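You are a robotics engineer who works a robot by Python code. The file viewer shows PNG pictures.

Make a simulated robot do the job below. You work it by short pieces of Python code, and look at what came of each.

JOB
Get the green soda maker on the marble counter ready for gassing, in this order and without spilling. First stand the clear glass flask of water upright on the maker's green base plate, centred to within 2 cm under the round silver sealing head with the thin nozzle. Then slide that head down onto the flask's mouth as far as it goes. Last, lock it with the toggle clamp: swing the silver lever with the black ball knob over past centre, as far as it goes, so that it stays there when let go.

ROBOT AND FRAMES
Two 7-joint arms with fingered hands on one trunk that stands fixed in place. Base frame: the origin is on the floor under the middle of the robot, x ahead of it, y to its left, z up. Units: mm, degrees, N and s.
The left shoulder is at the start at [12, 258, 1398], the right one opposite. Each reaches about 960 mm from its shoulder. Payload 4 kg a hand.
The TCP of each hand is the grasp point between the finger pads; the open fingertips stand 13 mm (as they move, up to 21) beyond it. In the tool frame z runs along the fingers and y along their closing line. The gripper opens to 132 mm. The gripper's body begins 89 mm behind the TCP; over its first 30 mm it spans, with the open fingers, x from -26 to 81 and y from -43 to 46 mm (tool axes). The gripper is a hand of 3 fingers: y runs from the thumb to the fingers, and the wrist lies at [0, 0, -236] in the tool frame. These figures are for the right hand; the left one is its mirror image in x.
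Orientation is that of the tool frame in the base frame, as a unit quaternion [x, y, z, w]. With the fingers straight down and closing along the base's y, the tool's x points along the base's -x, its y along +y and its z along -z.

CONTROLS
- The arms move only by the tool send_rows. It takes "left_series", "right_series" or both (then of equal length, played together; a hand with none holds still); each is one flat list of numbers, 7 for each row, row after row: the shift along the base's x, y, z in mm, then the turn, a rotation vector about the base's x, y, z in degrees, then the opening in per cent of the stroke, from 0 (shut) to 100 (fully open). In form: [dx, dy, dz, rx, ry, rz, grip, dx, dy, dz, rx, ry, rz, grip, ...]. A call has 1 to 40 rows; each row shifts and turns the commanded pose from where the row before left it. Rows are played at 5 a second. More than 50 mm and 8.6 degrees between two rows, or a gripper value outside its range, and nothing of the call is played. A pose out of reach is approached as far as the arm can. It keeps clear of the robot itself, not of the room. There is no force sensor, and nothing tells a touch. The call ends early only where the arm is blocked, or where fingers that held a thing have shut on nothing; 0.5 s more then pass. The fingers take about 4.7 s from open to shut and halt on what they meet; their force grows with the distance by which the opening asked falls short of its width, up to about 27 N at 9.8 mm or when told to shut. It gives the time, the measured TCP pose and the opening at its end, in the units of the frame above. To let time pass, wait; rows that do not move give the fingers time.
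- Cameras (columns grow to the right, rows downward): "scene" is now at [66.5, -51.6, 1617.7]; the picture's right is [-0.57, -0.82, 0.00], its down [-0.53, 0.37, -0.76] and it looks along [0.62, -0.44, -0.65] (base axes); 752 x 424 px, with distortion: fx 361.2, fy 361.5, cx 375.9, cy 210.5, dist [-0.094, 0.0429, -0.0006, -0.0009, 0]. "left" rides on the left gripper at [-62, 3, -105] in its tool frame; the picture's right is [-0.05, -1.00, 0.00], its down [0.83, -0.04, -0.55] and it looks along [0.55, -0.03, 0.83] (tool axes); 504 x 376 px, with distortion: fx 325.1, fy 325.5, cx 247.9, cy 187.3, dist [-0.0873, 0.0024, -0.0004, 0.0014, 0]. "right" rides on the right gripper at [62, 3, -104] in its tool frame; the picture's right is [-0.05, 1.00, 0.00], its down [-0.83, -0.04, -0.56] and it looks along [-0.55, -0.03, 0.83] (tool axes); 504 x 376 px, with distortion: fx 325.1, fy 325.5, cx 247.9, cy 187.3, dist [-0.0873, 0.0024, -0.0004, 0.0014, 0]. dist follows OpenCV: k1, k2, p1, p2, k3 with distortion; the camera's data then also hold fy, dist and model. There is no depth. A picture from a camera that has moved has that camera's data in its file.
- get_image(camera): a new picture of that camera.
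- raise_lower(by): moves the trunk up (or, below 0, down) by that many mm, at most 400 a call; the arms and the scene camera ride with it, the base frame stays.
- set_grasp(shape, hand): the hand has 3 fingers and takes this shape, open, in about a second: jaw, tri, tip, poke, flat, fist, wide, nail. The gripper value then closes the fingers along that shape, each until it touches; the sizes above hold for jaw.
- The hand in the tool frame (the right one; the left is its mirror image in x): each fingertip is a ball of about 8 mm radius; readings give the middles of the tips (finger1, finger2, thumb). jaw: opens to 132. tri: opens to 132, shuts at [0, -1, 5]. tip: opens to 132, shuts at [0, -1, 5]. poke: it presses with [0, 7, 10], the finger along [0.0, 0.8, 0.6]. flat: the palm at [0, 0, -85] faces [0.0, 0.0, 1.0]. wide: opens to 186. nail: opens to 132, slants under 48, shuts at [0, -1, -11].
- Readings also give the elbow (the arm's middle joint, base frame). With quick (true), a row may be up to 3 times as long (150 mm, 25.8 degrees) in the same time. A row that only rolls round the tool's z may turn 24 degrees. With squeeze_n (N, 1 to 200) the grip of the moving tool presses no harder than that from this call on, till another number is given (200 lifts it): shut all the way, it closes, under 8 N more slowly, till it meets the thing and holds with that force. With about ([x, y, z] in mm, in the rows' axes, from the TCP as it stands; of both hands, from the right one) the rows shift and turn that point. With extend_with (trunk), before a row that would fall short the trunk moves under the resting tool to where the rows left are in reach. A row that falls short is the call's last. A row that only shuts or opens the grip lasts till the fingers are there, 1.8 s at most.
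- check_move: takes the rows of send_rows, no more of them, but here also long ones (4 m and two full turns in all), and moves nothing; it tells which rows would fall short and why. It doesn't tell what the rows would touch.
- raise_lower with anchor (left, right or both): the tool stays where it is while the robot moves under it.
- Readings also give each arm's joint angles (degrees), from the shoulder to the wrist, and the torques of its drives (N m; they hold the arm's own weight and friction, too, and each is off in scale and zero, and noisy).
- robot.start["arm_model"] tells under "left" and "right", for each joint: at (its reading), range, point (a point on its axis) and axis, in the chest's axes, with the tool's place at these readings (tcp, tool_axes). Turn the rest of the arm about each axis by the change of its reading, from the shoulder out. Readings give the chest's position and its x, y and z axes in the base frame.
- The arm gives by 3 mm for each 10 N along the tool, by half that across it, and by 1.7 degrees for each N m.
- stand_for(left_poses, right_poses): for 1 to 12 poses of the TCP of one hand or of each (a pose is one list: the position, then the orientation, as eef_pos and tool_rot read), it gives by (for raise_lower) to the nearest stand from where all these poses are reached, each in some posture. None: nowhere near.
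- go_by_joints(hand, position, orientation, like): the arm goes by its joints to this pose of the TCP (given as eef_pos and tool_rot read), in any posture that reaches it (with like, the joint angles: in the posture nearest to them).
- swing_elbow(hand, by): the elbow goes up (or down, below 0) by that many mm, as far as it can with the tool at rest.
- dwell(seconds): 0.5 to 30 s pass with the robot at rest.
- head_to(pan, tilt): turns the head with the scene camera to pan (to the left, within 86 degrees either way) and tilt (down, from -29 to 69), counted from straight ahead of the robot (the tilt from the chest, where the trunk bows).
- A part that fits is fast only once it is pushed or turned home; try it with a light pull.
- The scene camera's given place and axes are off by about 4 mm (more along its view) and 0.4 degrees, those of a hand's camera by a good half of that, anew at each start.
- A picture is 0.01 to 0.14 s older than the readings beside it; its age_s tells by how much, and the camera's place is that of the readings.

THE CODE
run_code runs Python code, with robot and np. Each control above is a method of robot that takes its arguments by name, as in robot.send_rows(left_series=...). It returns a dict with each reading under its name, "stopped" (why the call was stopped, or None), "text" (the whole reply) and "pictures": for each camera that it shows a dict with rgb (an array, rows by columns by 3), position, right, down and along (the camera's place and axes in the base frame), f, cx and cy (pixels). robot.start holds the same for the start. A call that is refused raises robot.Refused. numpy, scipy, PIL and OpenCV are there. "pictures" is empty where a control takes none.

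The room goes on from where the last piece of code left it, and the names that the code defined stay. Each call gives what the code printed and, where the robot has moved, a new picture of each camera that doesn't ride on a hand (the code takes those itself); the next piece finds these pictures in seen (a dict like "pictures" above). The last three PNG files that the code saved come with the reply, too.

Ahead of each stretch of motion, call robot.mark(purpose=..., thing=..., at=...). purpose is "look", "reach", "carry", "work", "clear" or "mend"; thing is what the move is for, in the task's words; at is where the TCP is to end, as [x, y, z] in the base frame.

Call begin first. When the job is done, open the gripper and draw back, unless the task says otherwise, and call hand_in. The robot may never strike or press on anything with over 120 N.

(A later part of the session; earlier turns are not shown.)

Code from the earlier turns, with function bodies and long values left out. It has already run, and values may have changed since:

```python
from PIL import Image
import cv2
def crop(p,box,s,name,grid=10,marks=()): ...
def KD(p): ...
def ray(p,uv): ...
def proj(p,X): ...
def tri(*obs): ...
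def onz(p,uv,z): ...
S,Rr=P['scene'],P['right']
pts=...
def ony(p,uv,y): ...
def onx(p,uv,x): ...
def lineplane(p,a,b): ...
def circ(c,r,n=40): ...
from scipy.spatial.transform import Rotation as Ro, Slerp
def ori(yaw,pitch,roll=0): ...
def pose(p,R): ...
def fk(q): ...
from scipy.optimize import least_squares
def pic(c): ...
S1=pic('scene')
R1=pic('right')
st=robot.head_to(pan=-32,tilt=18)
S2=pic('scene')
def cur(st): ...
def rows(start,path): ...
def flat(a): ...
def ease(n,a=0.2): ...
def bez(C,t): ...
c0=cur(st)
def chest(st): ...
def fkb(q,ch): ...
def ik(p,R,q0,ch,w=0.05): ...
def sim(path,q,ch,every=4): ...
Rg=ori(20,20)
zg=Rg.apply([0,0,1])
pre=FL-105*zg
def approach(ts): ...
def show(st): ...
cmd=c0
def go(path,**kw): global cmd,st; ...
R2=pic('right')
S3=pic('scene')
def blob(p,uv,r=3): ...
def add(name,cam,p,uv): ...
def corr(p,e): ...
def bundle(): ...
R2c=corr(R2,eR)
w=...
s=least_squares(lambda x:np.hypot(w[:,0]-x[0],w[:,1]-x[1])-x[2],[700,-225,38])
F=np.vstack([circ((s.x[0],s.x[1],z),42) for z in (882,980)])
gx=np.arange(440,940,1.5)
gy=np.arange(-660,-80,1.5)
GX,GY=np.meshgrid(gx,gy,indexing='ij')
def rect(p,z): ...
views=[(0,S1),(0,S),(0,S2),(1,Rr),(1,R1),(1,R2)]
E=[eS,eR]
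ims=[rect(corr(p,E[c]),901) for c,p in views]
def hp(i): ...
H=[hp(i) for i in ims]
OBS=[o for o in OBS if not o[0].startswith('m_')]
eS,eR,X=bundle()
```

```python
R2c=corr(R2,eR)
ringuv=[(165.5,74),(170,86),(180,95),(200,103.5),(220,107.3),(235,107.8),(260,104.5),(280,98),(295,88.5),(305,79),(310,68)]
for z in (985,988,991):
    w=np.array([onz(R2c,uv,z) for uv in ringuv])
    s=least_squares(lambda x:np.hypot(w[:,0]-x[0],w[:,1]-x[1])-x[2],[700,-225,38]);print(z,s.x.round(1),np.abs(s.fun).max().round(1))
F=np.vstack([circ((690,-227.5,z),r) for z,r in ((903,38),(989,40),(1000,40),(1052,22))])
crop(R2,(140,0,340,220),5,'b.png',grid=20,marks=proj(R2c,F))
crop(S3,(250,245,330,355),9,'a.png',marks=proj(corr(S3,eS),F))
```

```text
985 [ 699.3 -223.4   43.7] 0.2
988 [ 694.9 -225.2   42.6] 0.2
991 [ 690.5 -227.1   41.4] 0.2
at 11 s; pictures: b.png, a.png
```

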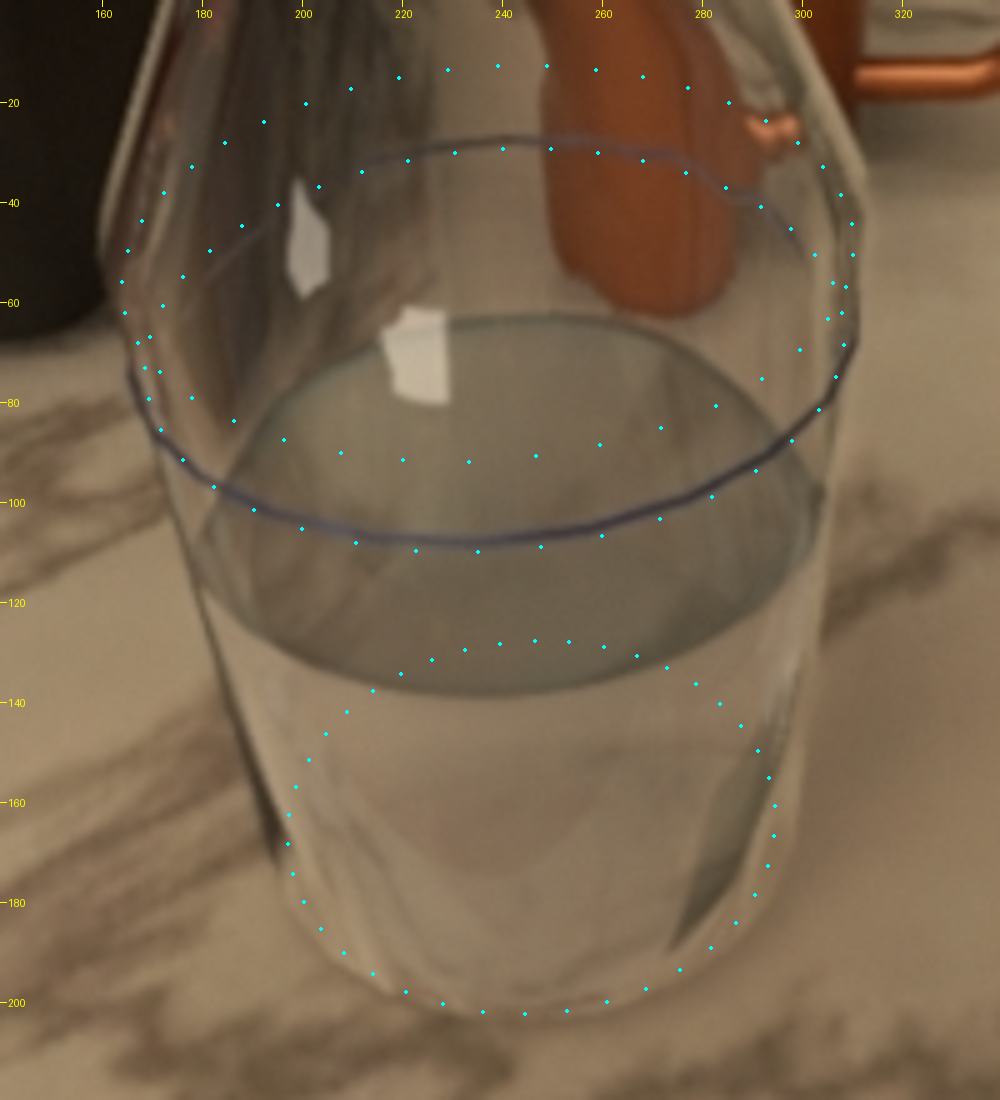

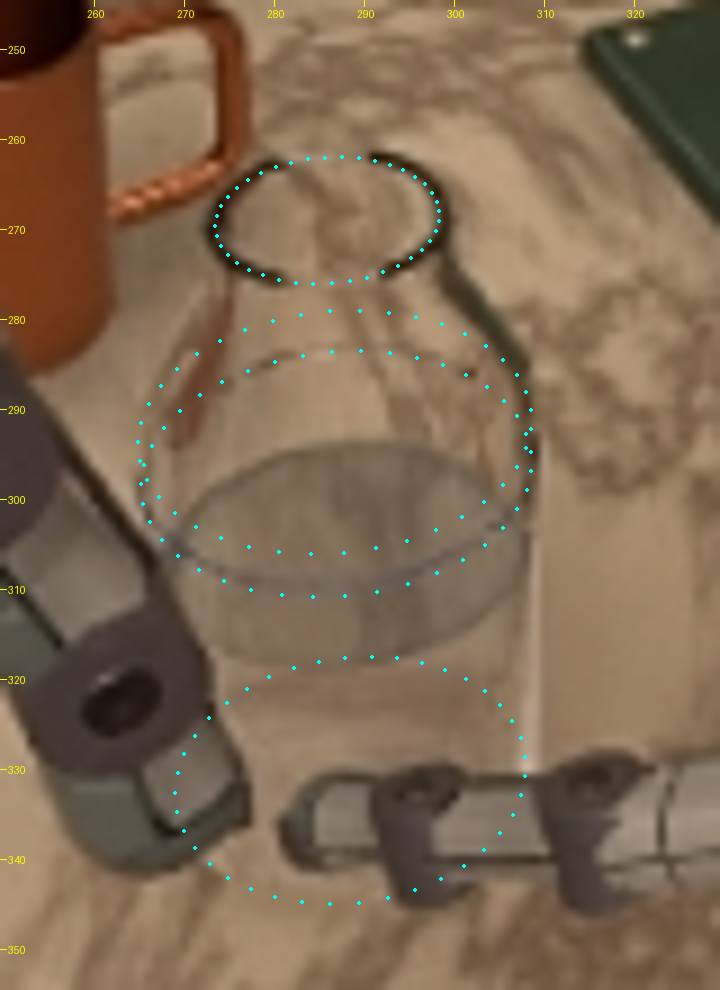

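```python
FL=np.array([690,-227.3,968.]);gr=FL+8*zg
def line(a,b,n,g0,g1=None,e=0.25):
    g1=g0 if g1 is None else g1;sl=Slerp([0,1],Ro.concatenate([a[1],b[1]]))
    return [(np.array(a[0])+(np.array(b[0])-a[0])*t,sl(min(t,1)),g0+(g1-g0)*min(t,1)) for t in ease(n,e)]
robot.mark(purpose='reach',thing='clear glass flask of water',at=[float(v) for v in gr])
go(line(cmd,(gr,Rg),8,100,76)+[(gr,Rg,0),(gr,Rg,0)],squeeze_n=22)
R3=pic('right');S4=pic('scene')
F=np.vstack([circ((690,-227.3,z),r) for z,r in ((903,38),(991,41.4),(1052,22.5))])
crop(R3,(0,0,504,376),2,'b.png',grid=20,marks=proj(corr(R3,eR),F))
crop(S4,(240,235,370,365),7,'a.png',marks=proj(corr(S4,eS),F))
```

```text
stopped None
clock 14.7
right_eef_pos [697.4, -226.3, 964.7]
right_tool_rot [0.808, 0.142, 0.564, -0.1]
right_finger_gap 71.8
right_fingertips [[12.0, 42.4, 5.2], [-12.1, 43.4, 4.9], [0.1, -45.8, 3.9]]
right_joint angles [41.4, 57.0, -36.2, 106.6, -141.0, 31.7, -63.6]
right_joint torques [15.44, 11.36, 7.01, 5.67, 0.82, -0.63, 0.0]
right_elbow [189.0, -533.4, 1031.8]
chest position [24.4, -1.4, 1194.2]
["right joints allow a turn about the tool's z of: [220.0, -160.0]"]
err [ 0.3 -1.6 -0.6] [ 0.02  0.17 -0.01]
at 15 s; pictures: scene, b.png, a.png
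```

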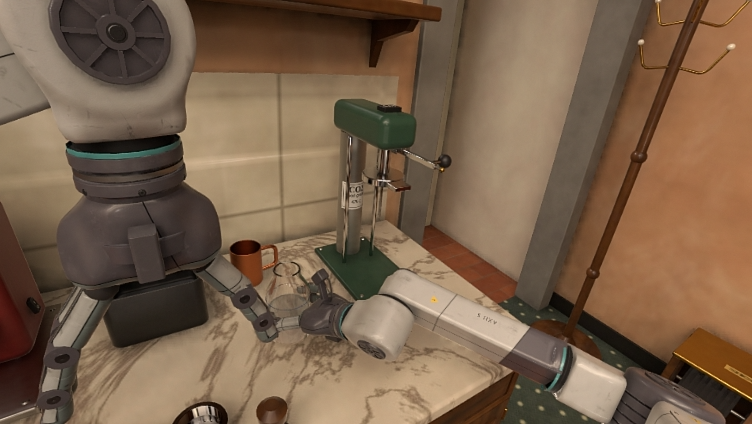

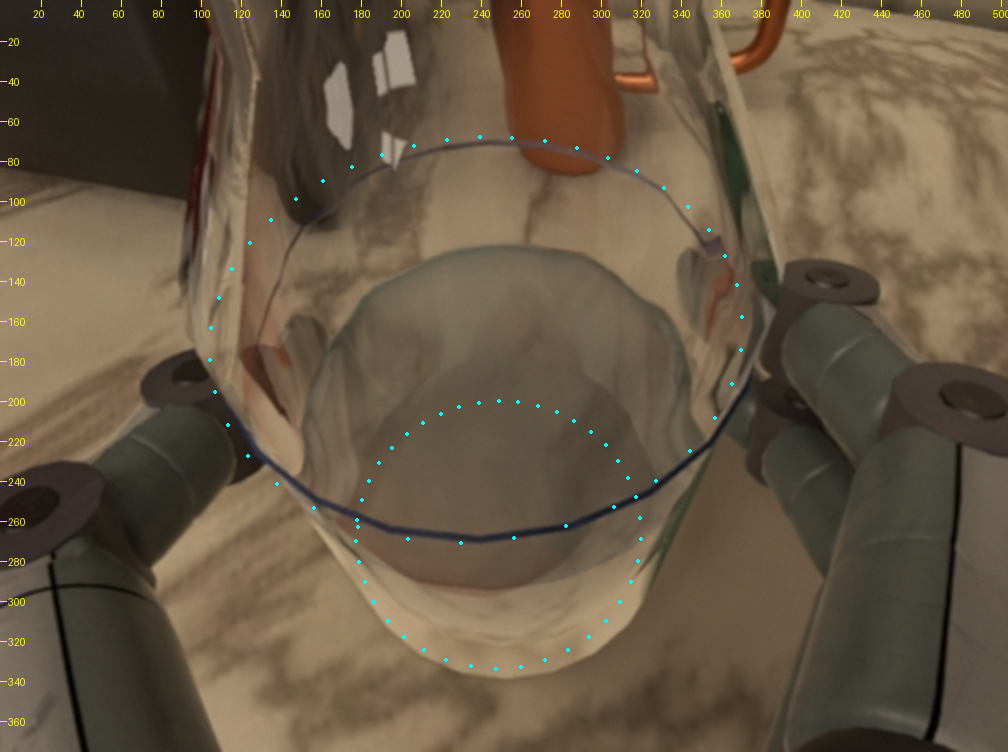

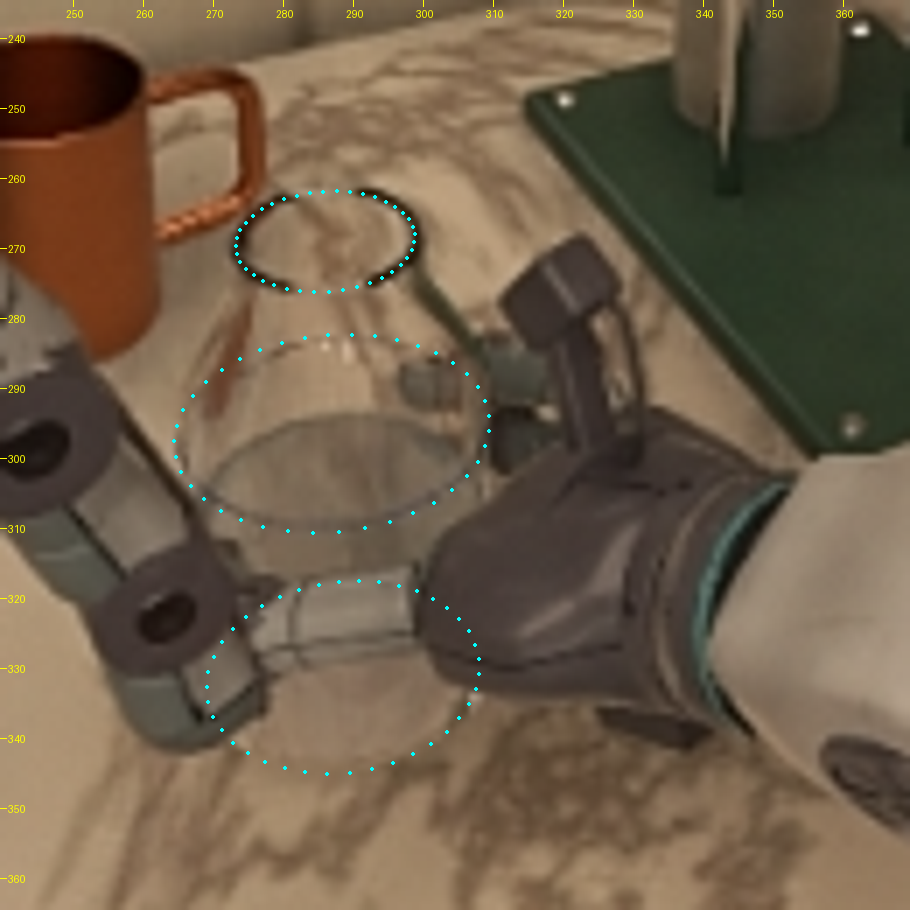

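```python
off=Rg.inv().apply(FL-np.array(st['right_eef_pos']))   # flask's axis point in the tool frame
print(off)
def fpose(c,yaw): R=ori(yaw,20);return np.array(c,float)-R.apply(off),R
C=[FL,FL+[0,0,55],(655,-330,1005),(635,-462,1000),(708,-468,989)]
path=[(*fpose(bez(C,t),20-12*t*t*(3-2*t)),0) for t in ease(22,0.25)]
print(np.linalg.norm(rows(cmd,path)[:,:3],axis=1).round())
robot.mark(purpose='carry',thing='clear glass flask of water',at=[float(v) for v in path[-1][0]])
go(path)
R4=pic('right');S5=pic('scene')
def flaskmarks():
    p,R=cur(st);c=p+R.apply(off);print('flask',c.round(1),'lift',(c[2]-968).round(1))
    return np.vstack([circ((c[0],c[1],z+c[2]-968),r) for z,r in ((903,38),(991,41.4),(1052,22.5))]+[X['nozzle']])
F=flaskmarks()
crop(R4,(0,0,504,376),2,'b.png',grid=20,marks=proj(corr(R4,eR),F))
crop(S5,(325,180,455,310),8,'a.png',marks=proj(corr(S5,eS),F))
```

```text
[ 0.60569371 -1.59125644 -7.98442472]
[ 3.  5.  6.  8. 11. 13. 15. 16. 18. 19. 20. 20. 20. 19. 18. 17. 15. 14.
 11.  9.  6.  4.]
stopped None
clock 20.2
right_eef_pos [714.3, -466.4, 986.9]
right_tool_rot [0.818, 0.057, 0.571, -0.042]
right_finger_gap 71.6
right_fingertips [[11.5, 42.1, 5.3], [-11.8, 43.7, 6.6], [0.1, -45.8, 3.9]]
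right_joint angles [39.2, 77.0, -37.7, 90.5, -102.5, 13.8, -88.7]
right_joint torques [17.44, 22.21, 11.0, 2.95, 1.27, -1.6, 0.03]
right_elbow [129.2, -585.7, 1121.0]
chest position [25.5, -3.1, 1193.9]
["right joints allow a turn about the tool's z of: [340.0, -90.0]"]
err [-1.1  2.2  1.2] [0.18 0.18 0.12]
flask [ 706.9 -465.9  990.2] lift 22.2
at 20 s; pictures: scene, b.png, a.png
```

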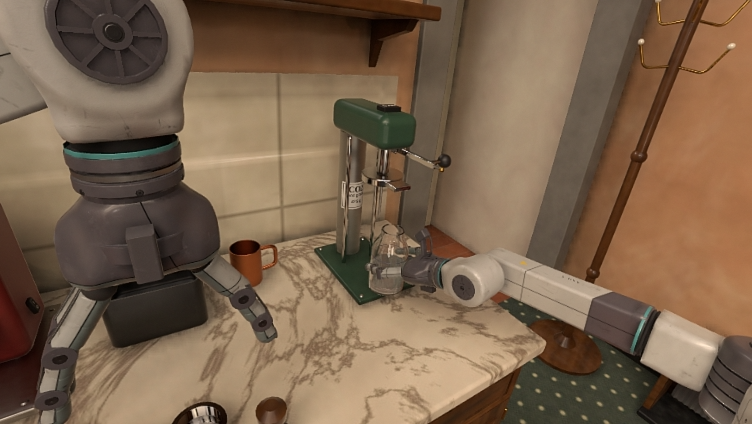

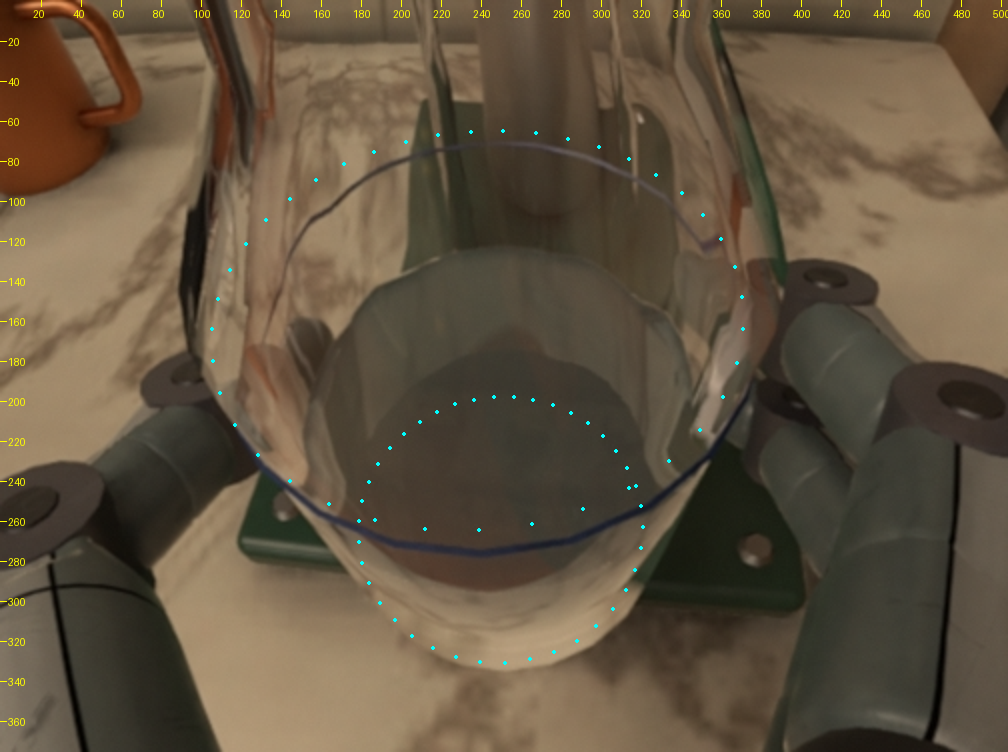

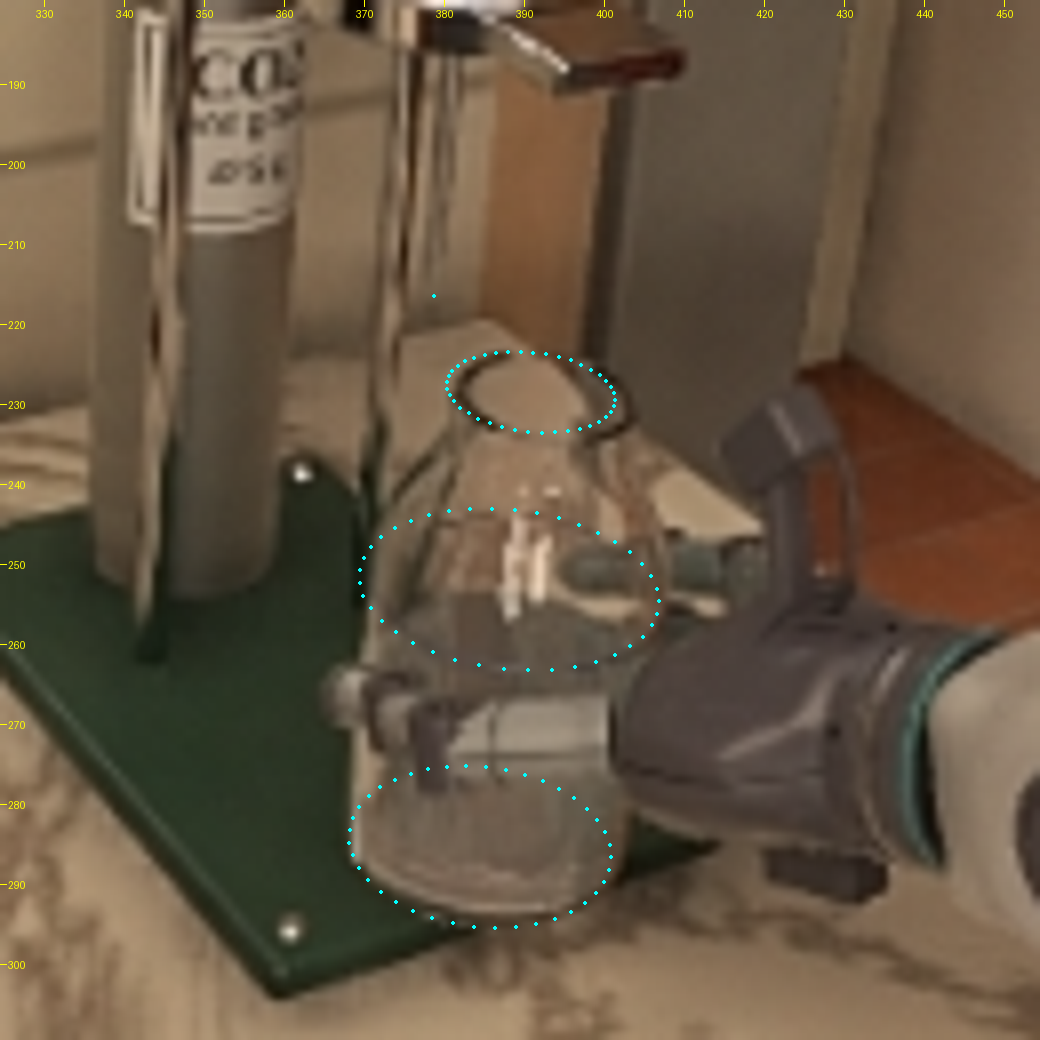

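```python
add('screwFR',1,R4,(376.5,274.3));add('screwFL',0,S5,(360.7,295.7));add('screwBR',0,S5,(362.2,238.5))
eS,eR,X=bundle()
S5c=corr(S5,eS);R4c=corr(R4,eR)
crop(R4,(300,230,420,320),9,'b.png',grid=10)
crop(S5,(360,195,415,245),18,'a.png',grid=5)
crop(S5,(340,265,420,315),13,'c.png',grid=5)
```

```text
cams [-1.09 -3.2   0.72 -0.04  0.38  0.08 -0.97 -1.01 -5.81 -0.02  0.32  0.02] rms 0.35
ball [ 658.1 -540.4 1233.1]
brass [ 619.3 -498.6 1232.7]
m_00 [ 609.8 -291.5  903.7]
m_01 [ 639.5 -271.   903.9]
m_02 [ 591.  -330.8  902.9]
m_03 [ 569.9 -202.   903.5]
m_04 [ 680.8 -351.8  903.2]
m_05 [ 800.2 -352.3  903.3]
m_08 [ 660.6 -481.5  902.2]
m_09 [ 500.5 -560.8  903.2]
m_10 [ 470.9 -381.6  903. ]
m_11 [ 470.2 -240.6  905.1]
m_12 [ 621.1 -592.3  901.9]
m_13 [ 737.6 -141.4  905.6]
m_14 [ 770.7 -601.5  902.4]
mouth [ 688.1 -227.9 1053. ]
nozzle [ 760.7 -469.5 1077.2]
screwBL [ 921.6 -401.8  920.5]
screwBR [ 924.7 -534.1  917.5]
screwFL [ 705.7 -402.6  917.3]
screwFR [ 706.6 -535.2  916.1]
water [ 688.2 -228.4  966.5]
at 20 s; pictures: b.png, a.png, c.png
```

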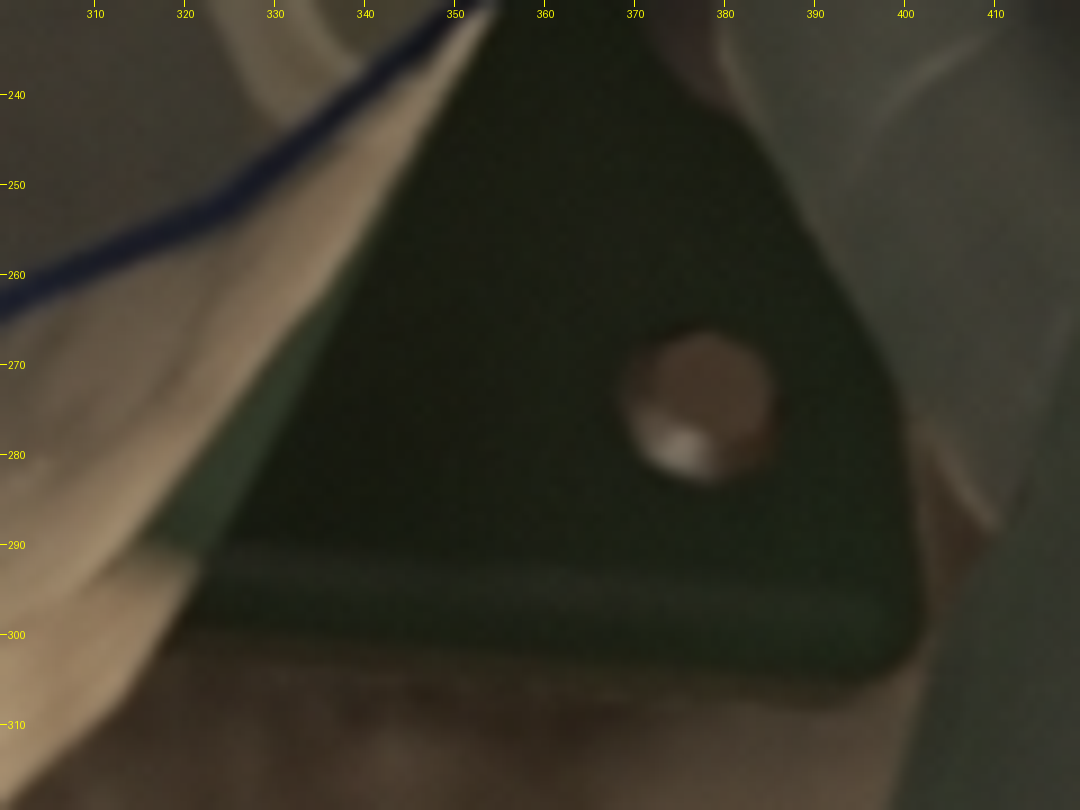

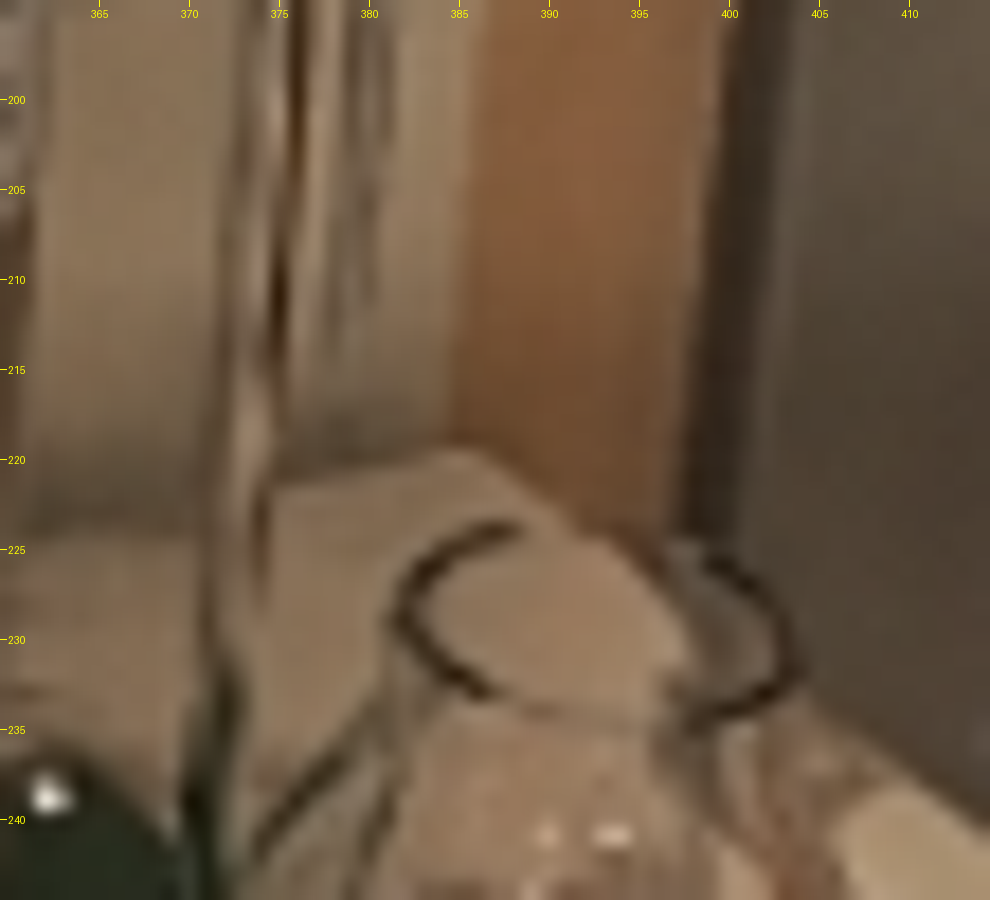

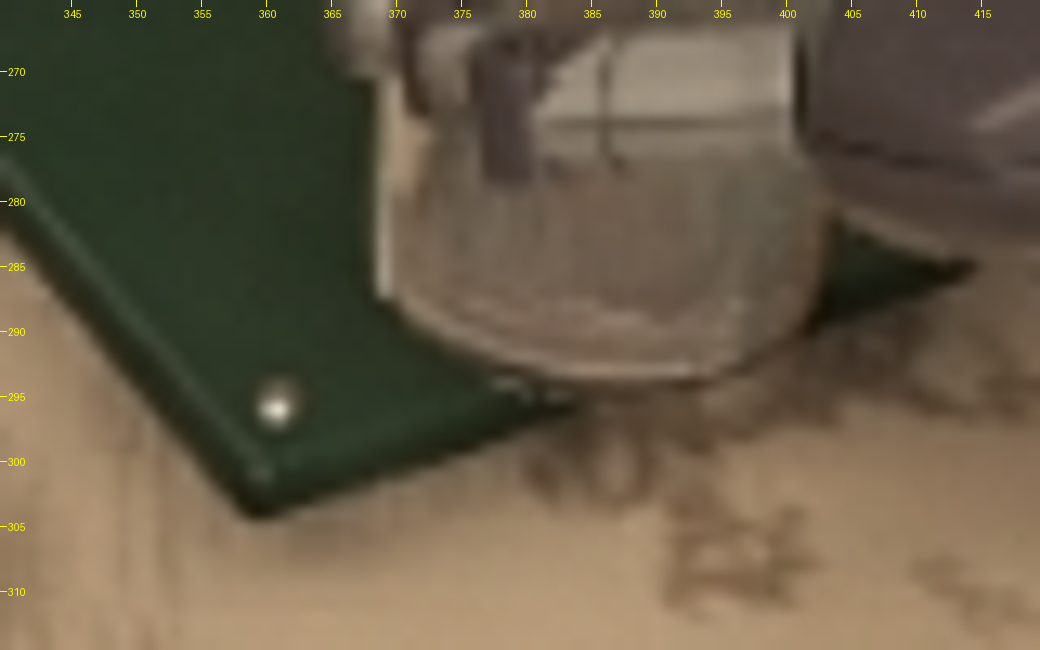

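```python
print('mouth',ony(S5c,(392.5,229.3),-467.5),'nozzle',ony(S5c,(378.7,216),-469),'disc',ony(S5c,(382.2,173.2),-469))
S2c=corr(S2,eS);Sc=corr(S,eS);Rrc=corr(Rr,eR)
print('disc',tri((Sc,(352.3,135.3)),(Rrc,(213,327)),(S2c,(382.2,173.2))))
print('tabL',tri((Sc,(362.2,150.5)),(Rrc,(220.5,301)),(S2c,(395,187.3))),'tabR',tri((Sc,(375,146.3)),(Rrc,(198,301.5)),(S2c,(409.8,185))))
# flask pose from ring and bottom rim in the hand camera, before and after lifting, and the mouth in the scene
def fitfl(Rc,ring,bot,Sc_,muv,free):
    def model(x):
        Rt=Ro.from_rotvec(np.radians([x[3],x[4],0]));c=x[:3]
        return [c+Rt.apply(circ((0,0,z-968),r,720)) for z,r in ((991.5,41.4),(903,39.5))],c+Rt.apply([0,0,1052.5-968])
    def f(x):
        (a,b),m=model(x);r=[]
        for P_,U in ((a,ring),(b,bot)):
            pr=proj(Rc,P_);cen=pr.mean(0)
            for u in U:
                i=np.linalg.norm(pr-u,axis=1).argmin();t=pr[(i+1)%720]-pr[i-1];n=np.array([-t[1],t[0]])/np.linalg.norm(t);r.append((np.array(u)-pr[i])@n/1.5)
        return np.r_[r,(proj(Sc_,m)[0]-muv)/0.5]
    s=least_squares(f,free,diff_step=1e-5);print(s.x.round(1),np.abs(s.fun).max().round(1),model(s.x)[1].round(1))
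fitfl(corr(R3,eR),[(127,225),(158,250),(195,263),(240,269),(288,261),(327,244),(354,220),(375,187)],[(200,325),(235,337),(252,339),(280,334),(310,312)],corr(S4,eS),(286,269),[690,-227,968,.1,.1])
fitfl(R4c,[(129,230),(158,256),(194,270),(240,276),(286,268),(325,251),(353,227),(375,194)],[(205,324),(235,333),(252,335),(280,330),(310,309)],S5c,(392.5,229.3),[707,-466,990,.1,.1])
```

```text
mouth [ 702.5 -467.5 1074.1] nozzle [ 760.2 -469.  1078.8] disc [ 762.  -469.  1179.6]
disc (array([ 763.2, -470.8, 1177.7]), [0.6, 0.2, 0.8])
tabL (array([ 686.2, -449.8, 1178.6]), [0.5, 0.7, 0.5]) tabR (array([ 687.8, -487.5, 1177.1]), [0.7, 0.7, 0.2])
[ 689.8 -228.8  967.8    0.     1. ] 1.7 [ 691.3 -228.8 1052.3]
[ 7.047e+02 -4.674e+02  9.901e+02  6.000e-01 -1.100e+00] 1.6 [ 703.1 -468.4 1074.5]
at 20 s; pictures: none, as the robot has not moved
```

```python
def fpose(c,yaw,pitch=20): R=ori(yaw,pitch);return np.array(c,float)-R.apply(off),R
C=[(708,-468,989),(715,-469,984),(735,-470,985.3),(763.5,-470,985.3)]
path=[(*fpose(bez(C,t),8,20+1.4*min(1,2*t)),0) for t in ease(9,0.3)]
robot.mark(purpose='carry',thing='clear glass flask of water',at=[float(v) for v in path[-1][0]-[0,0,7]])
go(path)
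R5=pic('right');S6=pic('scene')
F=flaskmarks()
crop(R5,(0,0,504,376),2,'b.png',grid=20,marks=proj(corr(R5,eR),F))
crop(S6,(325,180,455,310),8,'a.png',marks=proj(corr(S6,eS),np.vstack([circ((761.5,-469.7,1070),22.5),circ((761.5,-469.7,915),39.5)])))
```

```text
stopped None
clock 22.6
right_eef_pos [767.8, -469.3, 985.1]
right_tool_rot [0.823, 0.059, 0.564, -0.04]
right_finger_gap 71.6
right_fingertips [[11.5, 42.1, 5.3], [-11.8, 43.7, 6.6], [0.1, -45.8, 3.9]]
right_joint angles [48.4, 66.3, -40.4, 78.7, -97.4, 19.7, -101.6]
right_joint torques [20.24, 19.62, 10.49, 5.34, 1.37, -1.71, 0.07]
right_elbow [176.8, -561.3, 1086.1]
chest position [27.1, -3.1, 1193.5]
["right joints allow a turn about the tool's z of: [330.0, -70.0]"]
err [-3.1  1.3  3.3] [-0.01 -0.25  0.17]
flask [ 760.4 -468.7  988.5] lift 20.5
at 23 s; pictures: scene, b.png, a.png
```

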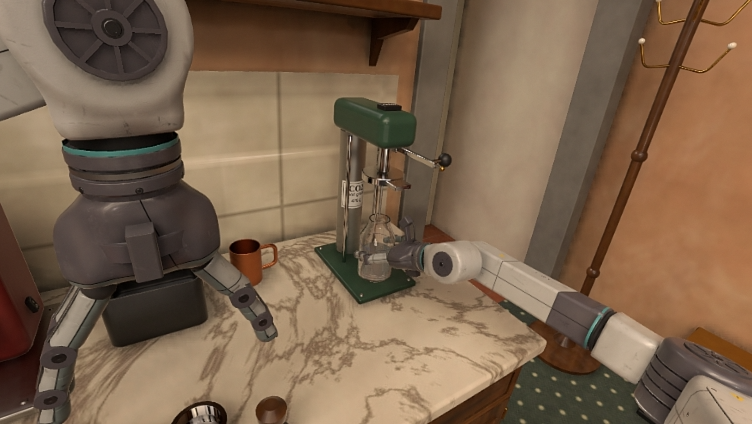

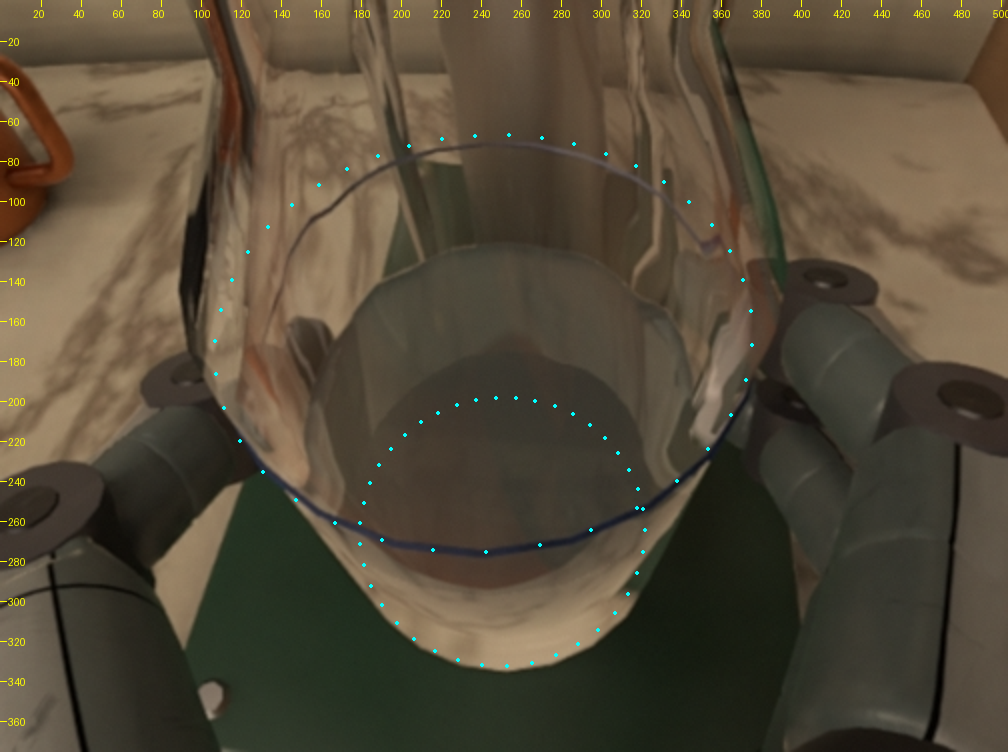

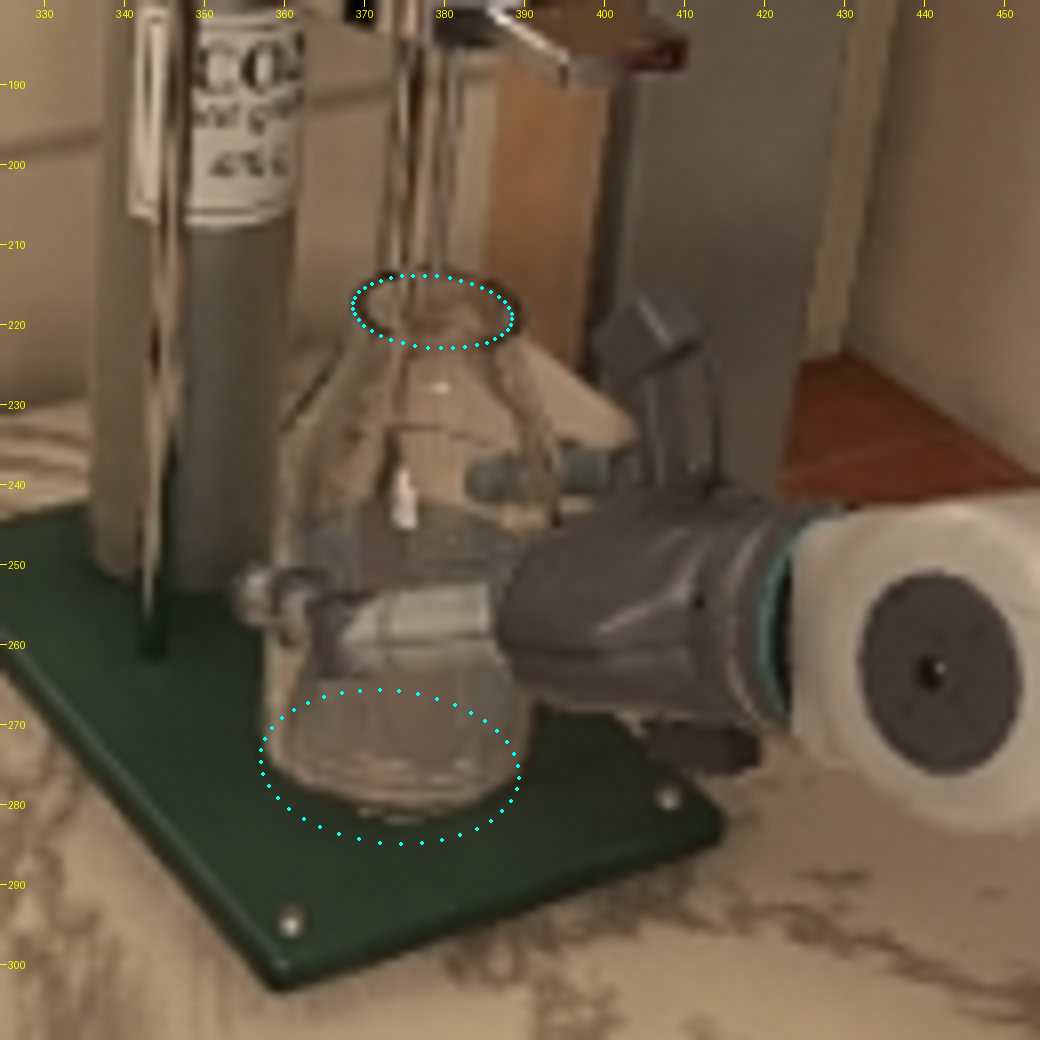

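```python
cmd=cur(st)
go(line(cmd,(cmd[0]+[1.5,-0.3,-10.5],cmd[1]),4,0))
R6=pic('right');S7=pic('scene')
F=flaskmarks()
crop(R6,(0,0,504,376),2,'b.png',grid=20,marks=proj(corr(R6,eR),F))
crop(S7,(325,180,455,310),8,'a.png',marks=proj(corr(S7,eS),np.vstack([circ((761.5,-469.7,1064.5),22.5),circ((761.5,-469.7,915),39.5)])))
```

```text
stopped None
clock 23.6
right_eef_pos [769.9, -468.3, 980.4]
right_tool_rot [0.824, 0.059, 0.563, -0.04]
right_finger_gap 71.6
right_fingertips [[11.5, 42.1, 5.3], [-11.8, 43.7, 6.6], [0.1, -45.8, 3.9]]
right_joint angles [48.2, 65.5, -40.5, 77.7, -96.7, 19.5, -102.9]
right_joint torques [12.48, 16.34, 5.91, 2.33, 0.62, 0.02, 0.03]
right_elbow [178.3, -558.5, 1082.7]
chest position [23.9, -1.7, 1193.7]
["right joints allow a turn about the tool's z of: [330.0, -70.0]"]
err [0.6 1.3 5.8] [-0.01  0.16 -0.  ]
flask [ 762.5 -467.7  983.9] lift 15.9
at 24 s; pictures: scene, b.png, a.png
```

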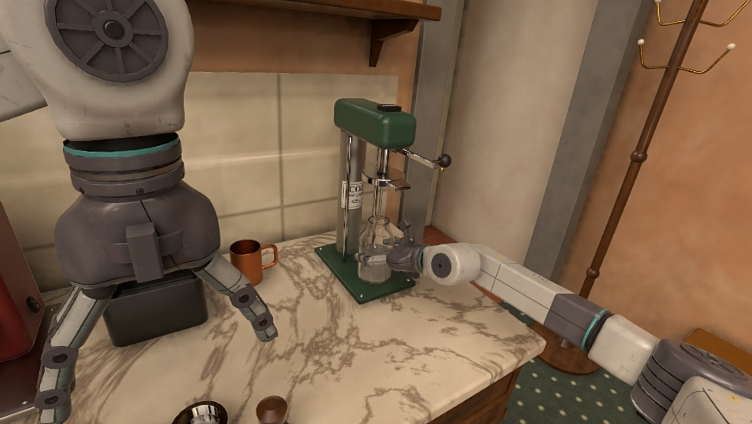

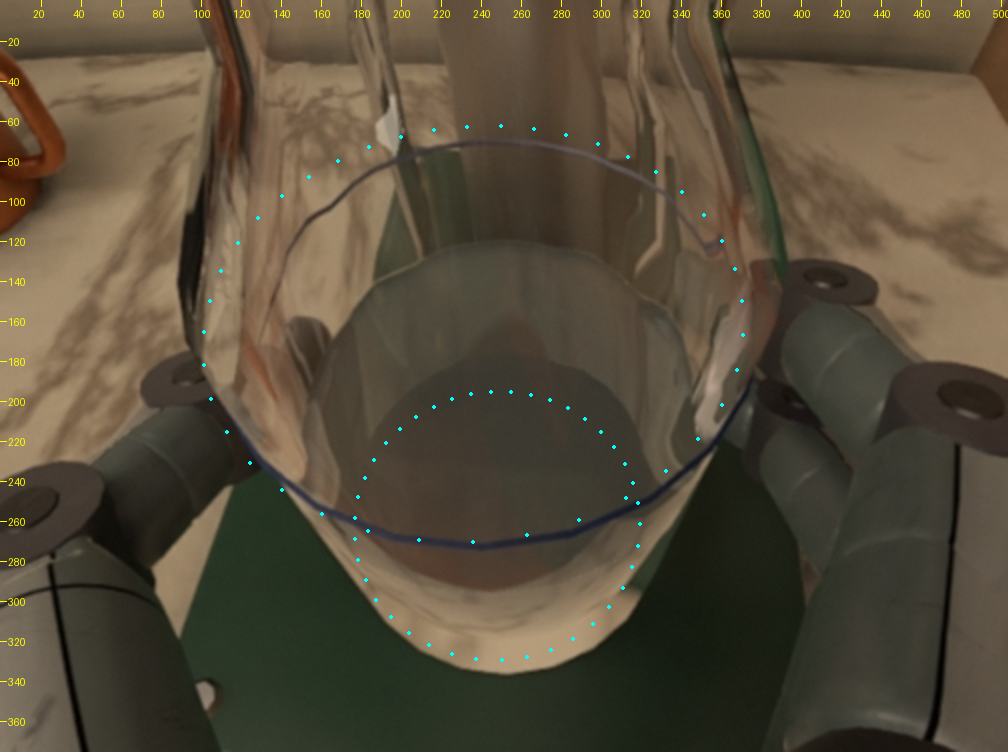

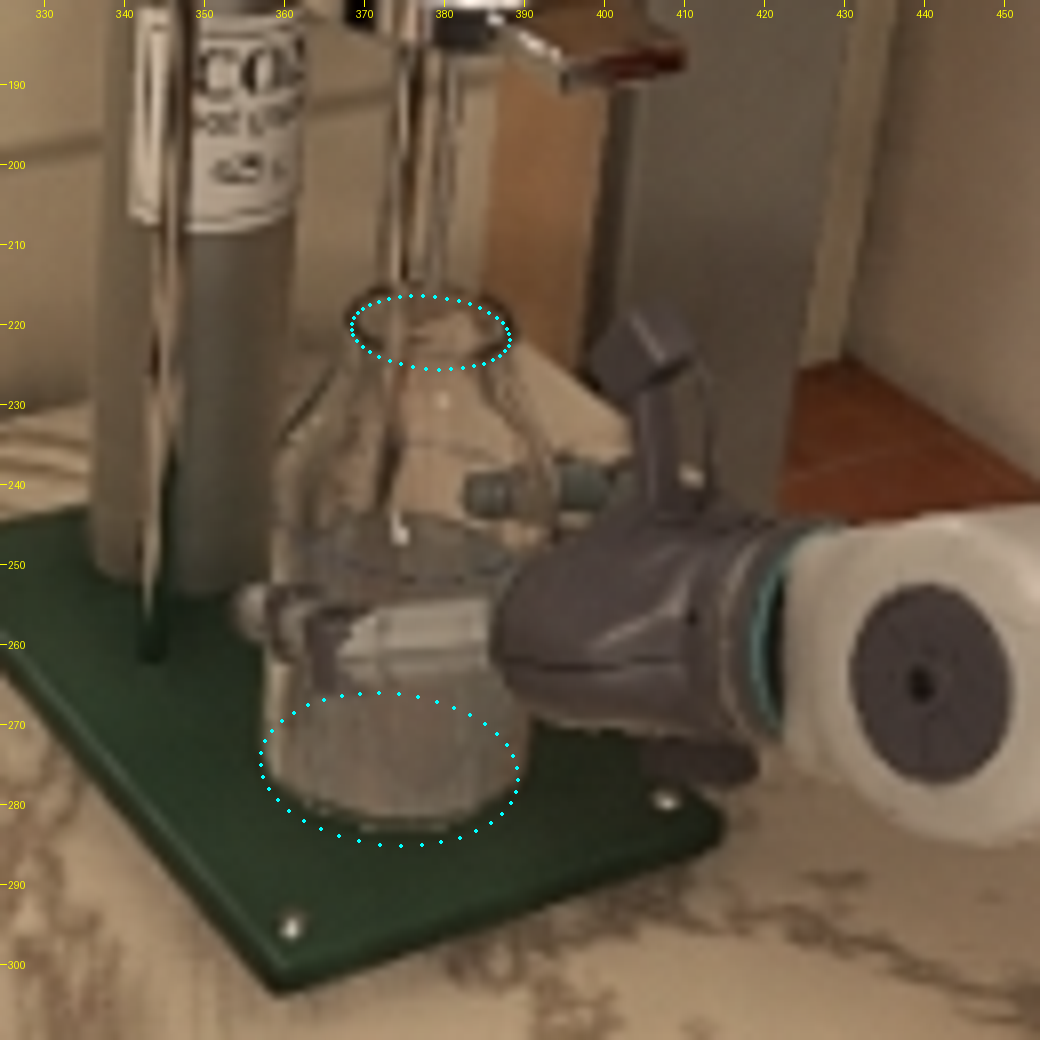

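```python
cmd=cur(st);p0,Rc=cmd
Rt=ori(-15,5,90);zt=Rt.apply([0,0,1]);TAB=np.array([702,-467.5,1173.]);ptab=TAB-52*zt
def sm(t): t=np.clip(t,0,1);return t*t*(3-2*t)
zc=Rc.apply([0,0,1])
path=[(p0,Rc,80)]
C=[p0,p0+[-125,-16,12],(625,-455,1110),ptab]
for t in ease(24,0.15):
    s=sm((t-0.22)/0.78)
    s=0.5*s+0.5*np.clip((t-0.22)/0.78,0,1)
    path.append((bez(C,t),ori(8-23*s,21.3-16.3*s,90*s),80-50*sm((t-0.35)/0.6)))
a=rows(cmd,path);print(np.linalg.norm(a[:,:3],axis=1).max(),np.linalg.norm(a[:,3:6],axis=1).max())
for p,R,g in path[::2]:
    h=g*0.66+8.5;T=p+R.apply([[12,h,5],[-12,h,5],[0,-h,4],[62,3,-104]])
    print(p.round(),round(g),T.round().tolist(),(np.hypot(T[:3,0]-762,T[:3,1]+469)-41-8).round())
print(robot.check_move(right_series=flat(a))['text'])
q=sim(path,np.array(st['right_joint angles']),chest(st))
```

```text
15.293794280128242 7.415410288441859
[ 770. -468.  980.] 80 [[788.0, -528.0, 990.0], [779.0, -529.0, 967.0], [765.0, -407.0, 979.0], [697.0, -482.0, 1076.0]] [15. 13. 13.]
[ 755. -470.  982.] 80 [[773.0, -529.0, 992.0], [764.0, -531.0, 969.0], [751.0, -409.0, 981.0], [682.0, -483.0, 1078.0]] [12. 13. 12.]
[ 727. -472.  990.] 80 [[745.0, -532.0, 999.0], [736.0, -533.0, 977.0], [723.0, -411.0, 988.0], [654.0, -486.0, 1085.0]] [16. 20. 21.]
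[ 702. -473. 1002.] 80 [[720.0, -533.0, 1011.0], [711.0, -534.0, 989.0], [697.0, -412.0, 1000.0], [629.0, -486.0, 1097.0]] [27. 33. 37.]
[ 682. -472. 1018.] 80 [[694.0, -534.0, 1020.0], [686.0, -531.0, 998.0], [681.0, -411.0, 1024.0], [606.0, -491.0, 1111.0]] [44. 49. 50.]
[ 666. -470. 1037.] 79 [[672.0, -531.0, 1029.0], [665.0, -525.0, 1007.0], [671.0, -412.0, 1053.0], [587.0, -497.0, 1125.0]] [60. 63. 58.]
[ 654. -468. 1058.] 72 [[655.0, -522.0, 1040.0], [649.0, -511.0, 1020.0], [665.0, -419.0, 1084.0], [569.0, -501.0, 1137.0]] [71. 72. 60.]
[ 646. -464. 1081.] 62 [[643.0, -509.0, 1056.0], [640.0, -492.0, 1039.0], [660.0, -429.0, 1112.0], [553.0, -504.0, 1148.0]] [76. 75. 61.]
[ 642. -461. 1104.] 50 [[638.0, -494.0, 1076.0], [638.0, -474.0, 1063.0], [655.0, -439.0, 1137.0], [541.0, -503.0, 1156.0]] [77. 75. 62.]
[ 642. -458. 1127.] 40 [[638.0, -482.0, 1099.0], [641.0, -459.0, 1090.0], [653.0, -447.0, 1159.0], [534.0, -500.0, 1163.0]] [75. 73. 63.]
[ 644. -456. 1150.] 32 [[642.0, -473.0, 1122.0], [647.0, -450.0, 1118.0], [653.0, -452.0, 1178.0], [531.0, -494.0, 1171.0]] [71. 68. 62.]
[ 649. -454. 1169.] 30 [[648.0, -468.0, 1141.0], [654.0, -445.0, 1140.0], [656.0, -455.0, 1197.0], [533.0, -489.0, 1179.0]] [65. 62. 58.]
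[ 652. -454. 1178.] 30 [[651.0, -466.0, 1149.0], [657.0, -443.0, 1149.0], [658.0, -456.0, 1205.0], [536.0, -487.0, 1184.0]] [62. 59. 56.]
every row is in reach
right fingertips at the last pose, as now bent (base frame): [[651.0, -467.0, 1128.0], [658.0, -444.0, 1126.0], [661.0, -458.0, 1216.0]]
   3 [ 45.  71. -40.  83. -97.  17. -98.] 0.0 elb [ 158. -572. 1098.] wr [ 524. -502. 1071.]
   7 [  40.   83.  -39.   95. -104.   14.  -79.] 0.1 elb [ 114. -592. 1150.] wr [ 472. -501. 1093.]
   11 [  40.   92.  -36.  108. -139.   19.  -15.] 0.1 elb [  87. -598. 1196.] wr [ 434. -477. 1117.]
   15 [  47.   95.  -38.  118. -155.   32.   31.] 0.0 elb [  76. -598. 1210.] wr [ 414. -444. 1143.]
   19 [  52.   92.  -37.  122. -159.   44.   59.] 0.0 elb [  85. -598. 1200.] wr [ 413. -412. 1171.]
   23 [  55.   87.  -34.  122. -160.   52.   71.] 0.0 elb [ 105. -596. 1183.] wr [ 423. -394. 1196.]
   24 [  55.   87.  -34.  122. -160.   52.   71.] 0.0 elb [ 106. -596. 1182.] wr [ 425. -393. 1198.]
at 24 s; pictures: scene
```

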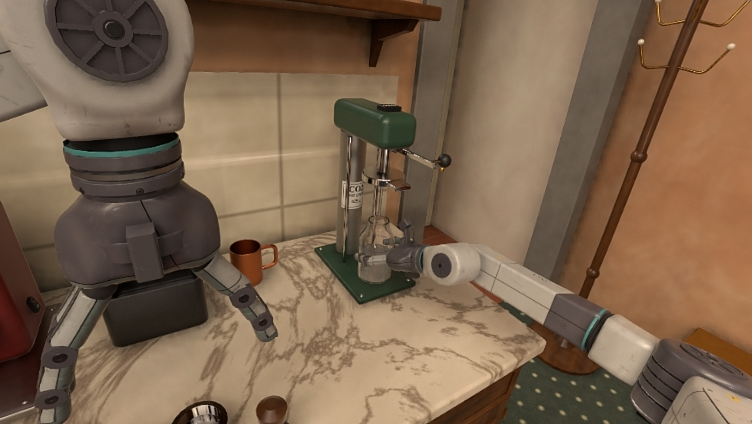

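```python
rest=[(TAB,Rt),(TAB-[0,0,50],Rt),(TAB-[0,0,105],Rt),(TAB-[0,0,100]-50*zt,Rt),((590,-540,1170),ori(0,30,90)),((620,-545,1280),ori(0,55,90)),((658,-541,1233),ori(0,65,90)),((690,-541,1160),ori(0,35,90)),((785,-541,1131),ori(0,0,90))]
rest=[(np.array(p,float),R,30) for p,R in rest]
print(robot.check_move(right_series=flat(rows(cmd,path+rest)))['text'])
sim(rest,q,chest(st),1)
```

```text
every row is in reach
right fingertips at the last pose, as now bent (base frame): [[791.0, -554.0, 1082.0], [792.0, -530.0, 1080.0], [790.0, -542.0, 1170.0]]
   0 [  58.   78.  -35.  112. -160.   49.   64.] 0.0 elb [ 145. -586. 1150.] wr [ 475. -407. 1194.]
   1 [  24.   43.   10.  112. -164.   49.   26.] 1.4 elb [ 155. -492.  960.] wr [ 474. -408. 1144.]
   2 [  20.   21.   20.  110. -164.   42.    3.] 0.2 elb [ 154. -391.  889.] wr [ 475. -407. 1089.]
   3 [  14.   20.   23.  120. -163.   46.    3.] 0.0 elb [ 119. -385.  878.] wr [ 427. -394. 1098.]
   4 [  30.   44.   34.  106. -126.   87.  -11.] 0.0 elb [ 168. -508.  984.] wr [ 385. -540. 1288.]
   5 [  83.   51.   -4.   73. -135.  115.  -11.] 0.1 elb [ 278. -519. 1161.] wr [ 484. -545. 1473.]
   6 [  88.   47.  -13.   61. -139.  115.  -14.] 0.0 elb [ 300. -501. 1177.] wr [ 558. -541. 1447.]
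   7 [  49.   43.   17.   88. -135.   85.  -14.] 0.1 elb [ 242. -494. 1023.] wr [ 497. -541. 1296.]
   8 [  41.   24.   24.   77. -121.   39.  -45.] 0.1 elb [ 249. -410.  948.] wr [ 549. -541. 1131.]
at 24 s; pictures: scene
```

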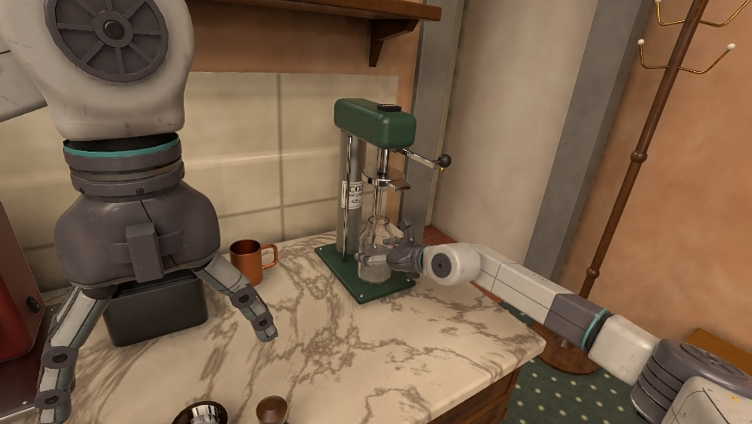

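```python
qs=np.array(st['right_joint angles']);ch=chest(st)
def totab(yaw,pitch,n=24):
    Rt=ori(yaw,pitch,90);zt=Rt.apply([0,0,1]);h=zt*[1,1,0];h/=np.linalg.norm(h);ptab=TAB-50*h+[0,0,3]
    path=[(p0,Rc,80)];C=[p0,p0+[-125,-16,12],(625,-455,1110),ptab]
    for t in ease(n,0.15):
        s=0.5*sm((t-0.22)/0.78)+0.5*np.clip((t-0.22)/0.78,0,1)
        path.append((bez(C,t),ori(8+(yaw-8)*s,21.3+(pitch-21.3)*s,90*s),80-50*sm((t-0.35)/0.6)))
    return path,Rt
for yaw,pitch in [(-15,10),(-15,15),(-25,10),(-25,15),(-25,20),(-35,15),(-35,20)]:
    path,Rt=totab(yaw,pitch,10);q=qs;o=[]
    for p,R,g in path+[(TAB-[0,0,d],Rt,0) for d in (0,35,70,100)]:
        q,e=ik(p,R,q,ch);o.append(q.round())
    print(yaw,pitch,o[-4],o[-1],'cam',(TAB+Rt.apply([62,3,-104])).round())
```

```text
-15 10 [  59.   77.  -34.  110. -152.   51.   56.] [  22.   52.    3.  111. -164.   48.   38.] cam [ 587. -501. 1188.]
-15 15 [  59.   75.  -31.  107. -145.   55.   49.] [  49.   76.  -35.  109. -158.   49.   62.] cam [ 588. -501. 1197.]
-25 10 [  56.   67.  -27.  111. -163.   67.   57.] [ 144.   59. -147.  110. -164.   60.  109.] cam [ 583. -480. 1188.]
-25 15 [  58.   66.  -26.  109. -157.   70.   52.] [  69.   73.  -55.  110. -164.   63.   72.] cam [ 584. -481. 1197.]
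-25 20 [  60.   64.  -26.  106. -153.   74.   47.] [  49.   66.  -29.  108. -160.   66.   58.] cam [ 586. -482. 1206.]
-35 15 [  71.   63.  -41.  108. -164.   81.   60.] [  97.   68.  -87.  107. -164.   75.   84.] cam [ 584. -460. 1197.]
-35 20 [  63.   57.  -27.  106. -164.   86.   51.] [  68.   65.  -50.  107. -164.   77.   69.] cam [ 586. -462. 1206.]
at 24 s; pictures: none, as the robot has not moved
```

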